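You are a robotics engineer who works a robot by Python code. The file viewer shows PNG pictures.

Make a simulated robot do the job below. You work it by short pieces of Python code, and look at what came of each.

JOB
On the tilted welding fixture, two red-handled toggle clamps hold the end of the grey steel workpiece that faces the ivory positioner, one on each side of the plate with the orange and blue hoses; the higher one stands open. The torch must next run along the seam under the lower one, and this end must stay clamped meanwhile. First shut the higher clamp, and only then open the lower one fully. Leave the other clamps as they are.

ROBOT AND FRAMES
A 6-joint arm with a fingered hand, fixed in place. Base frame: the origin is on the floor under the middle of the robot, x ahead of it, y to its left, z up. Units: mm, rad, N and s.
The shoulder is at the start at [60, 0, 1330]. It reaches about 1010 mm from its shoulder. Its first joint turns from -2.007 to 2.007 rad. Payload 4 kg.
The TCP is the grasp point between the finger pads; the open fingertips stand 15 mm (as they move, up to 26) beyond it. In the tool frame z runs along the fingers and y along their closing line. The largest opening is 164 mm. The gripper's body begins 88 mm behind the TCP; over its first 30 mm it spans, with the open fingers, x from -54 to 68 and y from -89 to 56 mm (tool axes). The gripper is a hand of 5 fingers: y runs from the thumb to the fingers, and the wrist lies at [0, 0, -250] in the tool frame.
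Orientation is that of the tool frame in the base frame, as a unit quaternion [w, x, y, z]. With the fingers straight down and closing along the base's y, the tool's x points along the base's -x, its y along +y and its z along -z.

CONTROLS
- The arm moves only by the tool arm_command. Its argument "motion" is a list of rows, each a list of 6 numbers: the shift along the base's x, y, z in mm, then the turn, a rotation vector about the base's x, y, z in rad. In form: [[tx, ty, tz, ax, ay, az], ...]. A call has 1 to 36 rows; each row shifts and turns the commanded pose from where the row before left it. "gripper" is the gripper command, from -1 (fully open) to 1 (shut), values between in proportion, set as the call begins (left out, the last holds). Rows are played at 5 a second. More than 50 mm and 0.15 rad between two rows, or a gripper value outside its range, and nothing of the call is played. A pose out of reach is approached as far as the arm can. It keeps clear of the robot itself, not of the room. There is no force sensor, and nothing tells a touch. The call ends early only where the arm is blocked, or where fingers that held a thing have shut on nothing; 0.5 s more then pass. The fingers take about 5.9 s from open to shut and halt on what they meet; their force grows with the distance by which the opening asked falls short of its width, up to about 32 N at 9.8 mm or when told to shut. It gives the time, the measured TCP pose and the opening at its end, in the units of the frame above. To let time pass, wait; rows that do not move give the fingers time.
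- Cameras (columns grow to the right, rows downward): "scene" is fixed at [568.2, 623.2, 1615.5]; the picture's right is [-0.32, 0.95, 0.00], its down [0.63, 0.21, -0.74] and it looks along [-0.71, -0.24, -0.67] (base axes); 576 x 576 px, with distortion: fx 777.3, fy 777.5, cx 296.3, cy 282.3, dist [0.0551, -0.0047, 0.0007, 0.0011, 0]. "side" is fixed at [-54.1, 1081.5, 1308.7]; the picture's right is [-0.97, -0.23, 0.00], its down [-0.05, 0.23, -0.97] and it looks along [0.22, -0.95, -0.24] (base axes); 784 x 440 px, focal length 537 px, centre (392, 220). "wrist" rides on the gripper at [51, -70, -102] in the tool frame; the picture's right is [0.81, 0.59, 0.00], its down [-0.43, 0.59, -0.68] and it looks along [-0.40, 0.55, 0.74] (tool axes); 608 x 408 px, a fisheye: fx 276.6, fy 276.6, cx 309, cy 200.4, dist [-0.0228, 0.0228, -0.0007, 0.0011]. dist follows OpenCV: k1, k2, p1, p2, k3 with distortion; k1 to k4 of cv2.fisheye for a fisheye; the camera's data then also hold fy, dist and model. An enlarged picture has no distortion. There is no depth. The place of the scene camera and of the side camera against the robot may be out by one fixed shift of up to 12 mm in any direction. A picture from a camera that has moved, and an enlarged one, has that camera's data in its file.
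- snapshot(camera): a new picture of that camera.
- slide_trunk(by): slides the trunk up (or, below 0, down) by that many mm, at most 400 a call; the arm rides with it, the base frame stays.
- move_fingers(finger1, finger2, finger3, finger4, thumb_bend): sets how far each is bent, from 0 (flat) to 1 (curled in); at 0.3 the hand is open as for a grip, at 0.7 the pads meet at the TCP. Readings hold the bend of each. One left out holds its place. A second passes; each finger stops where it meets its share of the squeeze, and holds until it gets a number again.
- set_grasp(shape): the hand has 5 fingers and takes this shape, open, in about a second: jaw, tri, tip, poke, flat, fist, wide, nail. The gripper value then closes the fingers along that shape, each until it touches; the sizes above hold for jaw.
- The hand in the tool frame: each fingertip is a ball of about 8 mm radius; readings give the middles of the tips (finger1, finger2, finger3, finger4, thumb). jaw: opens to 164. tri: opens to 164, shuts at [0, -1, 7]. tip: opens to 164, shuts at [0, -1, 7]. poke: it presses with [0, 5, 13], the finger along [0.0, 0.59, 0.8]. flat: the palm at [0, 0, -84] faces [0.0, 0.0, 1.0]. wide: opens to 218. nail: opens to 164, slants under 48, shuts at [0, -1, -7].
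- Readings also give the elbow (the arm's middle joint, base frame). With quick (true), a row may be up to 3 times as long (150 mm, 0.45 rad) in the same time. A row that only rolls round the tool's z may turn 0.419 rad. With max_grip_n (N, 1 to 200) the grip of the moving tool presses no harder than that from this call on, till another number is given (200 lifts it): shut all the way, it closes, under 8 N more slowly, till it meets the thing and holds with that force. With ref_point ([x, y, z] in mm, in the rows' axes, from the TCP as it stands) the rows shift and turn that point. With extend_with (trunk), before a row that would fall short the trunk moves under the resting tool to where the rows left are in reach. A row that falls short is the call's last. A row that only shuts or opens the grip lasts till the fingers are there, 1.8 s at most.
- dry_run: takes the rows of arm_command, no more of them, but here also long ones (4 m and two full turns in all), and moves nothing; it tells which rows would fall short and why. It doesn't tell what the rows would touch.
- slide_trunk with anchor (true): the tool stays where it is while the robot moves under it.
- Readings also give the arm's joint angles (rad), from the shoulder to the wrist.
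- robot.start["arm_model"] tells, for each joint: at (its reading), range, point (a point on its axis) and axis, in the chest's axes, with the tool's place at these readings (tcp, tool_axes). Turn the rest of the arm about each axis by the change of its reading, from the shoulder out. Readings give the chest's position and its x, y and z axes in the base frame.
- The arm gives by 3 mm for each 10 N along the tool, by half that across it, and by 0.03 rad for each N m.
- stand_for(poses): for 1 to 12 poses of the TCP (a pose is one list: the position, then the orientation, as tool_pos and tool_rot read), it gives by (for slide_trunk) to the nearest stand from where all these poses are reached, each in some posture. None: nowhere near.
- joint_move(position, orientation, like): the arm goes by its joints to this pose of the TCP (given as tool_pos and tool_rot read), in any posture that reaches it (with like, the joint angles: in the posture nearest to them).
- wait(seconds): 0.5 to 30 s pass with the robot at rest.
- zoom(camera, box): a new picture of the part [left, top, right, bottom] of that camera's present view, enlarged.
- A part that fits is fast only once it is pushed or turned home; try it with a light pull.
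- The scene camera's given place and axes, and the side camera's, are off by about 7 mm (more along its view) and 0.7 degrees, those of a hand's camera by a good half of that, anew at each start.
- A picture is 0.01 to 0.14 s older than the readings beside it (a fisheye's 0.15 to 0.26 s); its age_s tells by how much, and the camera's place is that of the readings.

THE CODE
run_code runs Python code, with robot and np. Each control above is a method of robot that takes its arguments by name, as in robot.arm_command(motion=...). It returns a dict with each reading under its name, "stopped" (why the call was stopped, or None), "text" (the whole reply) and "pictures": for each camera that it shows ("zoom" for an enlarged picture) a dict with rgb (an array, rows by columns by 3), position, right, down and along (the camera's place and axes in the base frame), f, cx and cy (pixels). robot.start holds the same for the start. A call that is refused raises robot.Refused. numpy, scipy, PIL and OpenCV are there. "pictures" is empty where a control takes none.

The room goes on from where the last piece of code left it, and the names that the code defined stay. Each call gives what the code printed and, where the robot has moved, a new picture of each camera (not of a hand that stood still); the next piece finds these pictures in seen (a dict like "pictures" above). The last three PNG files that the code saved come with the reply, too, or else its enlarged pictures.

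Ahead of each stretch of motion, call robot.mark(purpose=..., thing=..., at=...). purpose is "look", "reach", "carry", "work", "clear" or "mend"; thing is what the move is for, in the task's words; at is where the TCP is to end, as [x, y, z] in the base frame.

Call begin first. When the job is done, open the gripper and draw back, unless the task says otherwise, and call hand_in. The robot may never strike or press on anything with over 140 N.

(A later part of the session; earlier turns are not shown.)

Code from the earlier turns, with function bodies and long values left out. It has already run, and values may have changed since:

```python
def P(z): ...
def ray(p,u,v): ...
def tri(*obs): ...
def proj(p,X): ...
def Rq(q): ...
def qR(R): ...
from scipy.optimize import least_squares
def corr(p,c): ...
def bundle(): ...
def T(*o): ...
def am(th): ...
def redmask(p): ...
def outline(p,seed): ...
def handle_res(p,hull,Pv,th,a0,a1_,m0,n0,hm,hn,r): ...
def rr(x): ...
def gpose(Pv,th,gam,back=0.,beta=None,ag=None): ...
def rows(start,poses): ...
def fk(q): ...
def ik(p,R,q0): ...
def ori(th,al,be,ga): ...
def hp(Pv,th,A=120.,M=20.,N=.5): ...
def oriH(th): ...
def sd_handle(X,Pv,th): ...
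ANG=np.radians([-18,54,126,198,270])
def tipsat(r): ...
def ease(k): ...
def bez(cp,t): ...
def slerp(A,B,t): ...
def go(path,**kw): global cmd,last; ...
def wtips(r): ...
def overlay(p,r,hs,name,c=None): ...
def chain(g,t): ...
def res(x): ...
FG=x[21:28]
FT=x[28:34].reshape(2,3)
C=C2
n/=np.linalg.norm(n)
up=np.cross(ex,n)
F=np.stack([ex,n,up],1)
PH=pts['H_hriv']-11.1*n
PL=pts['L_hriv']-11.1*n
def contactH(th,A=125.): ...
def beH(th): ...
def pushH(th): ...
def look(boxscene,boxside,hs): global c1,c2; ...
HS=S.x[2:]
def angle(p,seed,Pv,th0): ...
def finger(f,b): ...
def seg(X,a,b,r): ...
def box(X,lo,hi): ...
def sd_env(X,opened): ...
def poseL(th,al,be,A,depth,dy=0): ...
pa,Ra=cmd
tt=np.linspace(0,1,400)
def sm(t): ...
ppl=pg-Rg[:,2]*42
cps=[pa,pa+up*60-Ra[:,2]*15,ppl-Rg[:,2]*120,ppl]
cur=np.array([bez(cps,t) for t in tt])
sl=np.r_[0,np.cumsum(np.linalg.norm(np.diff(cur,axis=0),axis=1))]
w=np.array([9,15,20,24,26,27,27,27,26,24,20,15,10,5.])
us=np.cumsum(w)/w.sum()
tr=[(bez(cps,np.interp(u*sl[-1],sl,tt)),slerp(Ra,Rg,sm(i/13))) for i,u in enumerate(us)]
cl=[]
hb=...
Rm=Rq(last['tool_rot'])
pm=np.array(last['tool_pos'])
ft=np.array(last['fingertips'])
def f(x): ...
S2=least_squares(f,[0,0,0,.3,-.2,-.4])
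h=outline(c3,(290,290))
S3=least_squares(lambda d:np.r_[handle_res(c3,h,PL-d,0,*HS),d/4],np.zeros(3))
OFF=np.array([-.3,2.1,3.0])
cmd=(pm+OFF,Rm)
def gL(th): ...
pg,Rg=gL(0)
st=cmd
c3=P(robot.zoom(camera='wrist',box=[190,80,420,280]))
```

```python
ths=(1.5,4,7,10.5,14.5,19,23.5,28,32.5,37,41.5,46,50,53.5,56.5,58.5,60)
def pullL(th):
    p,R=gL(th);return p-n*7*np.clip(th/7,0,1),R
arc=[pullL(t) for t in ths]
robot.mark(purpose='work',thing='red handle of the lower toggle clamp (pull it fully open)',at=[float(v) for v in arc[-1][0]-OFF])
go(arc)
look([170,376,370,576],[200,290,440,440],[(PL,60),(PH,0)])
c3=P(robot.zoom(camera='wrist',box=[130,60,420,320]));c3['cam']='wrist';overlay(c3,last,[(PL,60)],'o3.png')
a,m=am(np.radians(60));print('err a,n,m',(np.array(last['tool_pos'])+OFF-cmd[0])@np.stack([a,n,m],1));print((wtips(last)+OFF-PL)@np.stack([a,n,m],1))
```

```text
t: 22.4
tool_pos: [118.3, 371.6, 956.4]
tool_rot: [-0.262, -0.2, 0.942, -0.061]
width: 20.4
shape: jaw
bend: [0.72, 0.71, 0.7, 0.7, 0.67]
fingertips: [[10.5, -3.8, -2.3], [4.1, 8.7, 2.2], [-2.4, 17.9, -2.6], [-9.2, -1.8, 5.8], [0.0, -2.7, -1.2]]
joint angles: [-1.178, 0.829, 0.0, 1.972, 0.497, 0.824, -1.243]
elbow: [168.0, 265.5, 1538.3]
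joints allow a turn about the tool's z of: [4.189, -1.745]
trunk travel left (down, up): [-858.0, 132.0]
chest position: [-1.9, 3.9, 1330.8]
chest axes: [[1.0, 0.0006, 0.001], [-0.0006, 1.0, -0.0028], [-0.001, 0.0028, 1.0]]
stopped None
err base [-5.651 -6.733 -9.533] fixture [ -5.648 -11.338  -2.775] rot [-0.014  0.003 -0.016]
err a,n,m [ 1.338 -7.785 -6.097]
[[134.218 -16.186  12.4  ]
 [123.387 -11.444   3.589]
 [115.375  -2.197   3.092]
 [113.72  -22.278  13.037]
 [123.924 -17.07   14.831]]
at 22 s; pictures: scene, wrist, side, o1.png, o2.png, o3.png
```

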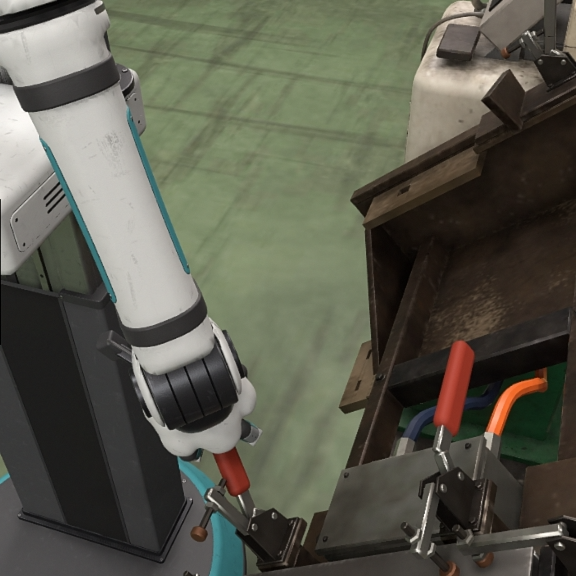

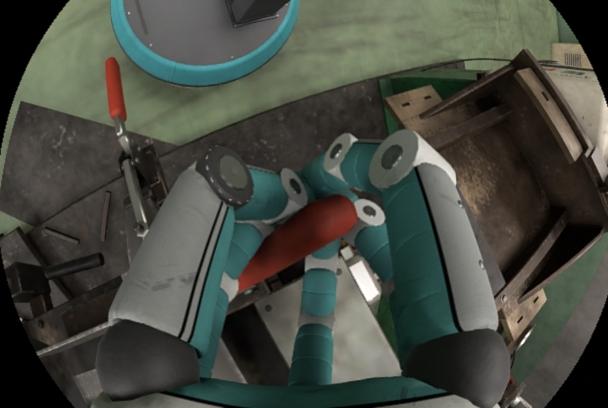

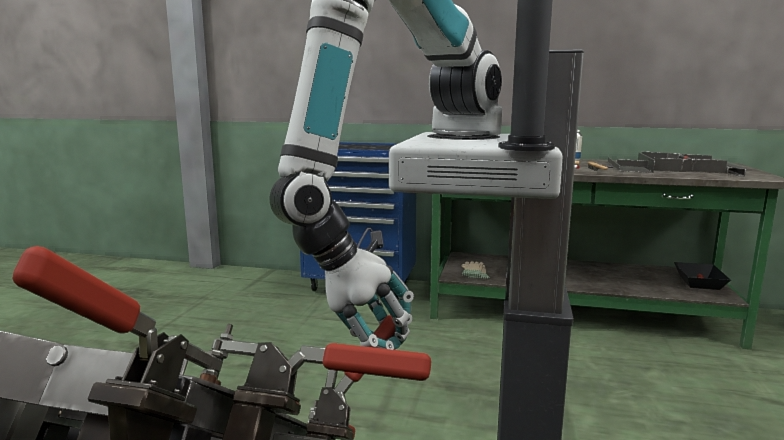

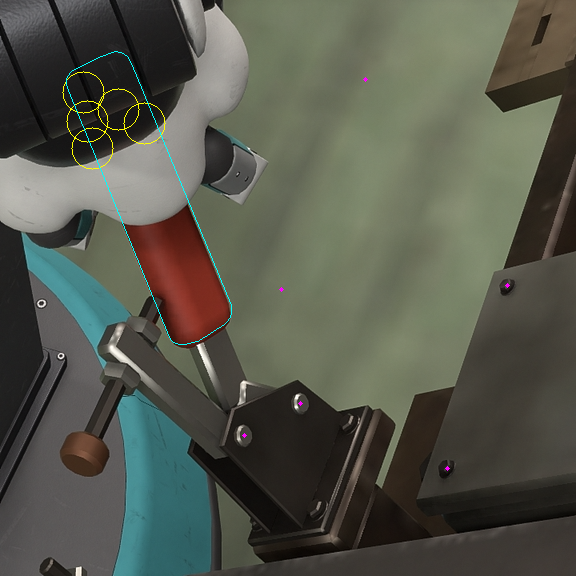

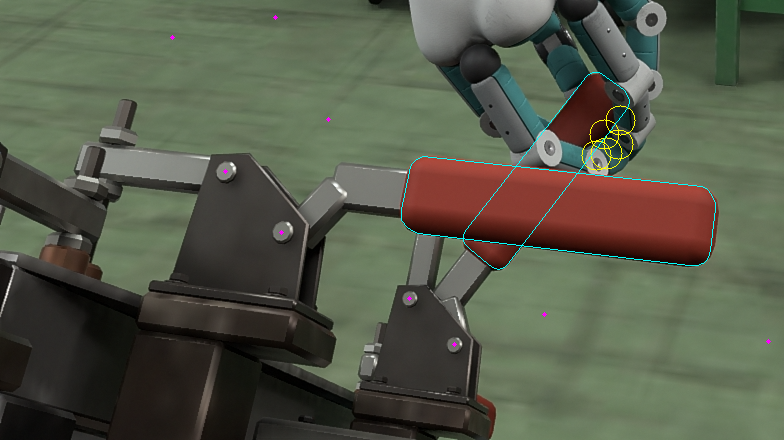

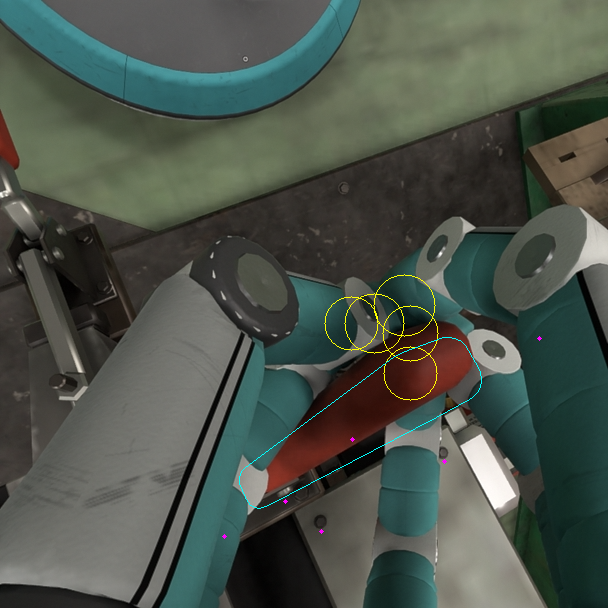

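```python
FT3=np.array([FT[0],S2.x[3:6],FT[1]]);PF=np.polyfit([.3,.49,.67],FT3,2)
def finger(f,b):
    t=np.array([b*b,b,1])@PF;J=chain(FG,t);J[3]+=(J[3]-J[2])/21*3
    Q=np.concatenate([np.linspace(J[i],J[i+1],8) for i in range(3)])
    er=np.array([np.cos(ANG[f]),np.sin(ANG[f]),0]);et=np.cross([0,0,1],er)
    X=Q[:,:1]*er+Q[:,1:]*np.array([0,0,1.]);return np.concatenate([X+2*et,X-2*et])
def clr(p,R,b):
    Xs=[finger(f,b)@R.T+p for f in range(5)]
    return np.round([sd_handle(X,PL,60).min()-8 for X in Xs],1),round(min(sd_env(X,1).min() for X in Xs)-8.5,1),round(min(sd_handle(X,PH,0).min() for X in Xs)-8)
pe,Re=gL(60);y0=ori(60,48,12,0)[:,1]
prel=pe+a*8-y0*1
print('now',clr(np.array(last['tool_pos'])+OFF,Re,.68))
rel=[(cmd[0]+(prel-cmd[0])*sm((i-1)/10),Re) for i in range(12)]
for i,(p,R) in enumerate(rel):
    b=max(.495,.68-.068*.2*(i+1));print(i,round(b,2),*clr(p,R,b))
pfin=prel-Re[:,2]*105+np.array([-15,0,55.])
ret=[(bez([prel,prel-Re[:,2]*75,pfin],t),Re) for t in .15*np.arange(1,14)/13+.85*ease(13)]
for i,(p,R) in enumerate(ret):
    b=max(.3,.495-.068*(.2*(i+1)+.2));print(i,p.round(),round(b,2),*clr(p,R,b))
print(robot.dry_run(motion=rows(cmd,rel+ret))['text'])
```

```text
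now (array([  1.8,   1. , -11.2,   0.7,  12.6]), np.float64(26.6), 171)
0 0.67 [ -4.   -3.  -13.2  -2.7   7.6] 24.7 166
1 0.65 [ -2.2  -0.8 -11.5  -1.2   9.9] 22.8 166
2 0.64 [ -0.4   1.4 -10.5   0.   11.9] 21.3 166
3 0.63 [ 1.5  3.4 -9.1  0.9 13.5] 20.4 166
4 0.61 [ 3.3  5.5 -7.8  1.6 14.9] 19.7 166
5 0.6 [ 5.2  7.5 -6.3  2.  16.1] 19.5 166
6 0.58 [ 7.6  9.6 -5.   2.5 17.4] 19.2 165
7 0.57 [10.5 12.  -3.5  2.9 18.8] 19.1 164
8 0.56 [13.6 14.5 -2.   3.4 20.3] 18.8 163
9 0.54 [16.7 17.2 -0.3  4.1 22. ] 18.4 162
10 0.53 [19.7 19.9  1.5  5.  24.1] 17.6 161
11 0.52 [22.6 22.6  3.2  6.2 26.5] 16.6 160
0 [122. 379. 979.] 0.47 [31.9 31.5  9.3 11.  34.7] 12.9 155
1 [126. 381. 986.] 0.45 [34.9 33.8 13.4 13.2 36. ] 13.8 152
2 [130. 383. 995.] 0.44 [40.  38.1 20.9 18.7 38.7] 16.2 147
3 [ 135.  385. 1007.] 0.43 [46.7 45.7 31.7 27.5 44. ] 19.4 142
4 [ 140.  388. 1021.] 0.41 [56.2 56.5 44.1 38.2 52.3] 26.9 139
5 [ 144.  391. 1036.] 0.4 [68.9 70.  57.5 50.6 63.1] 38.6 136
6 [ 148.  393. 1052.] 0.39 [83.7 85.1 71.8 63.8 75.4] 52.4 135
7 [ 151.  395. 1068.] 0.37 [ 99.6 100.9  86.3  77.   88.2] 66.9 133
8 [ 153.  397. 1083.] 0.36 [115.5 116.5 100.1  89.5 101.2] 81.0 131
9 [ 154.  399. 1097.] 0.35 [130.3 131.  112.5 100.6 113.4] 93.6 131
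10 [ 154.  400. 1108.] 0.33 [143.3 143.5 123.  109.9 124. ] 104.1 129
11 [ 154.  401. 1117.] 0.32 [153.4 153.2 131.1 116.9 132.3] 111.5 127
12 [ 154.  401. 1121.] 0.3 [159.8 159.4 136.  121.1 137.5] 115.2 125
every row is in reach
fingertips at the last pose, as now bent (base frame): [[149.0, 392.0, 1125.0], [147.0, 404.0, 1119.0], [149.0, 416.0, 1119.0], [159.0, 399.0, 1109.0], [155.0, 397.0, 1119.0]]
at 22 s; pictures: scene, wrist, side
```

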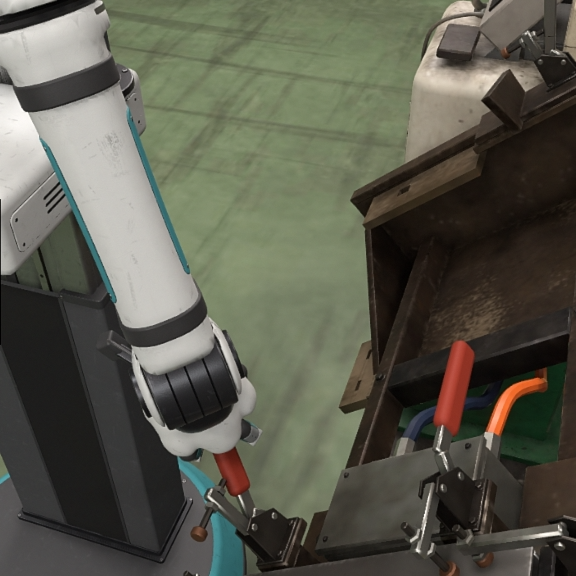

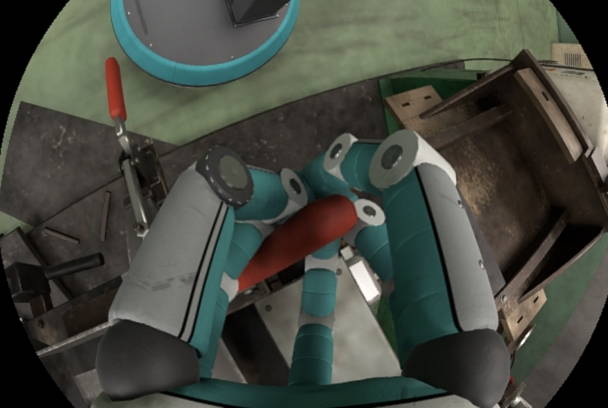

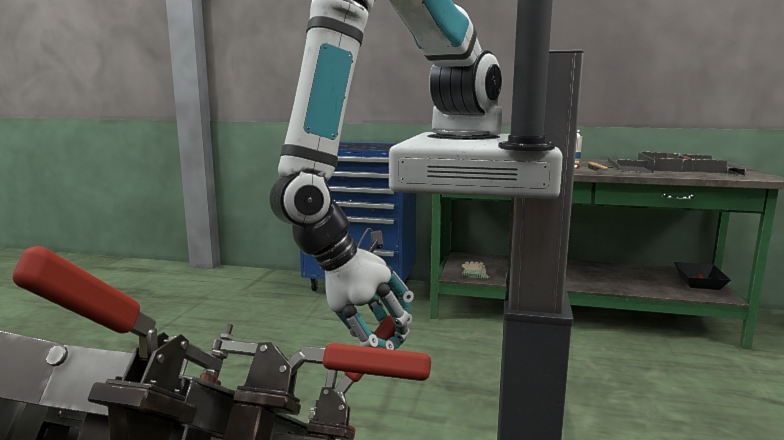

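```python
prel=pe+a*6+y0*.5
rel=[(cmd[0]+(prel-cmd[0])*sm(i/12),Re) for i in range(13)]
pfin=prel-Re[:,2]*120+np.array([-20,0,70.])
ret=[(bez([prel,prel-Re[:,2]*80,pfin],t),Re) for t in .15*np.arange(1,14)/13+.85*ease(13)]
robot.mark(purpose='clear',thing='red handle of the lower toggle clamp',at=[float(v) for v in pfin-OFF])
go(rel,gripper=-0.1)
ft=np.array(last['fingertips']);print(np.hypot(ft[:,0],ft[:,1]))
if np.hypot(ft[:,0],ft[:,1]).min()>46 and not last['stopped']:
    go(ret,gripper=-1)
look([170,300,576,576],[200,290,460,440],[(PL,60),(PH,0)])
```

```text
t: 26.9
tool_pos: [120.0, 378.6, 972.0]
tool_rot: [-0.262, -0.208, 0.94, -0.058]
width: 90.2
shape: jaw
bend: [0.48, 0.48, 0.48, 0.48, 0.48]
fingertips: [[50.9, -17.4, 7.2], [30.9, 42.5, 6.3], [-32.5, 43.9, 5.0], [-49.3, -15.4, 7.7], [0.0, -53.1, 7.3]]
joint angles: [-1.18, 0.796, 0.0, 1.967, 0.483, 0.855, -1.236]
elbow: [167.5, 256.3, 1551.9]
joints allow a turn about the tool's z of: [4.189, -1.745]
trunk travel left (down, up): [-858.0, 132.0]
chest position: [1.3, 4.0, 1330.7]
chest axes: [[1.0, 0.0, -0.0004], [0.0, 1.0, -0.0027], [0.0004, 0.0027, 1.0]]
stopped None
err base [-0.631 -1.981 -2.527] fixture [-0.63  -3.153 -0.607] rot [-0.004  0.006 -0.002]
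[53.792 52.546 54.621 51.649 53.1  ]
t: 29.8
tool_pos: [155.0, 403.9, 1144.6]
tool_rot: [-0.261, -0.208, 0.941, -0.056]
width: 164.1
shape: jaw
bend: [0.29, 0.3, 0.3, 0.3, 0.3]
fingertips: [[85.4, -28.1, 6.8], [52.9, 72.6, 6.6], [-53.3, 73.5, 6.9], [-85.6, -27.3, 6.8], [0.0, -90.0, 7.5]]
joint angles: [-1.134, 0.473, 0.0, 1.908, 0.363, 1.213, -1.08]
elbow: [142.7, 175.7, 1629.5]
joints allow a turn about the tool's z of: [4.014, -1.92]
trunk travel left (down, up): [-858.0, 132.0]
chest position: [1.2, 3.6, 1330.7]
chest axes: [[1.0, 0.0, -0.0003], [0.0, 1.0, -0.0025], [0.0003, 0.0025, 1.0]]
stopped None
err base [-1.2   -2.545 -3.093] fixture [-1.199 -3.95  -0.664] rot [ 0.     0.005 -0.003]
at 30 s; pictures: scene, wrist, side, o1.png, o2.png
```

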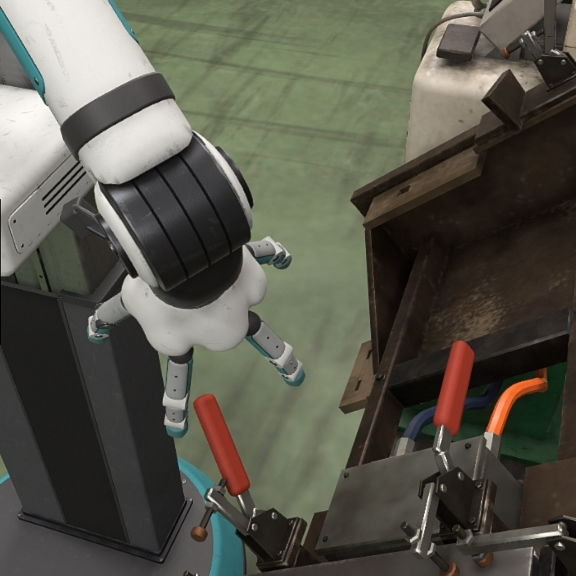

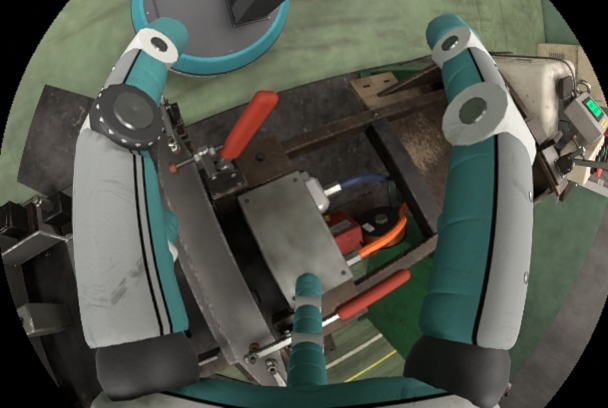

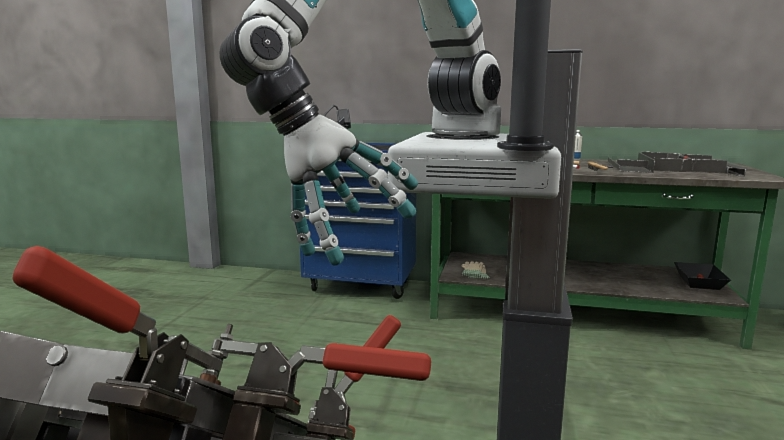

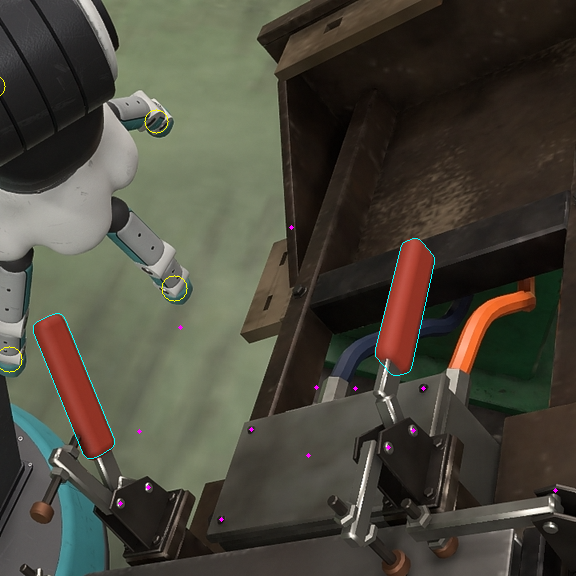

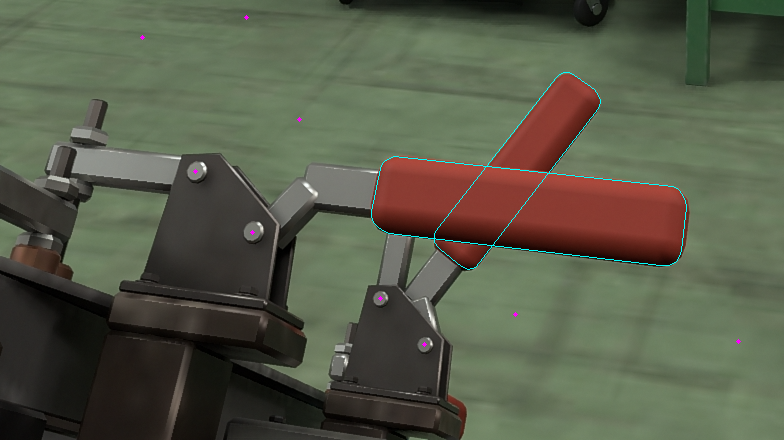

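Request:
hand_in()

```text
Handed in.
```

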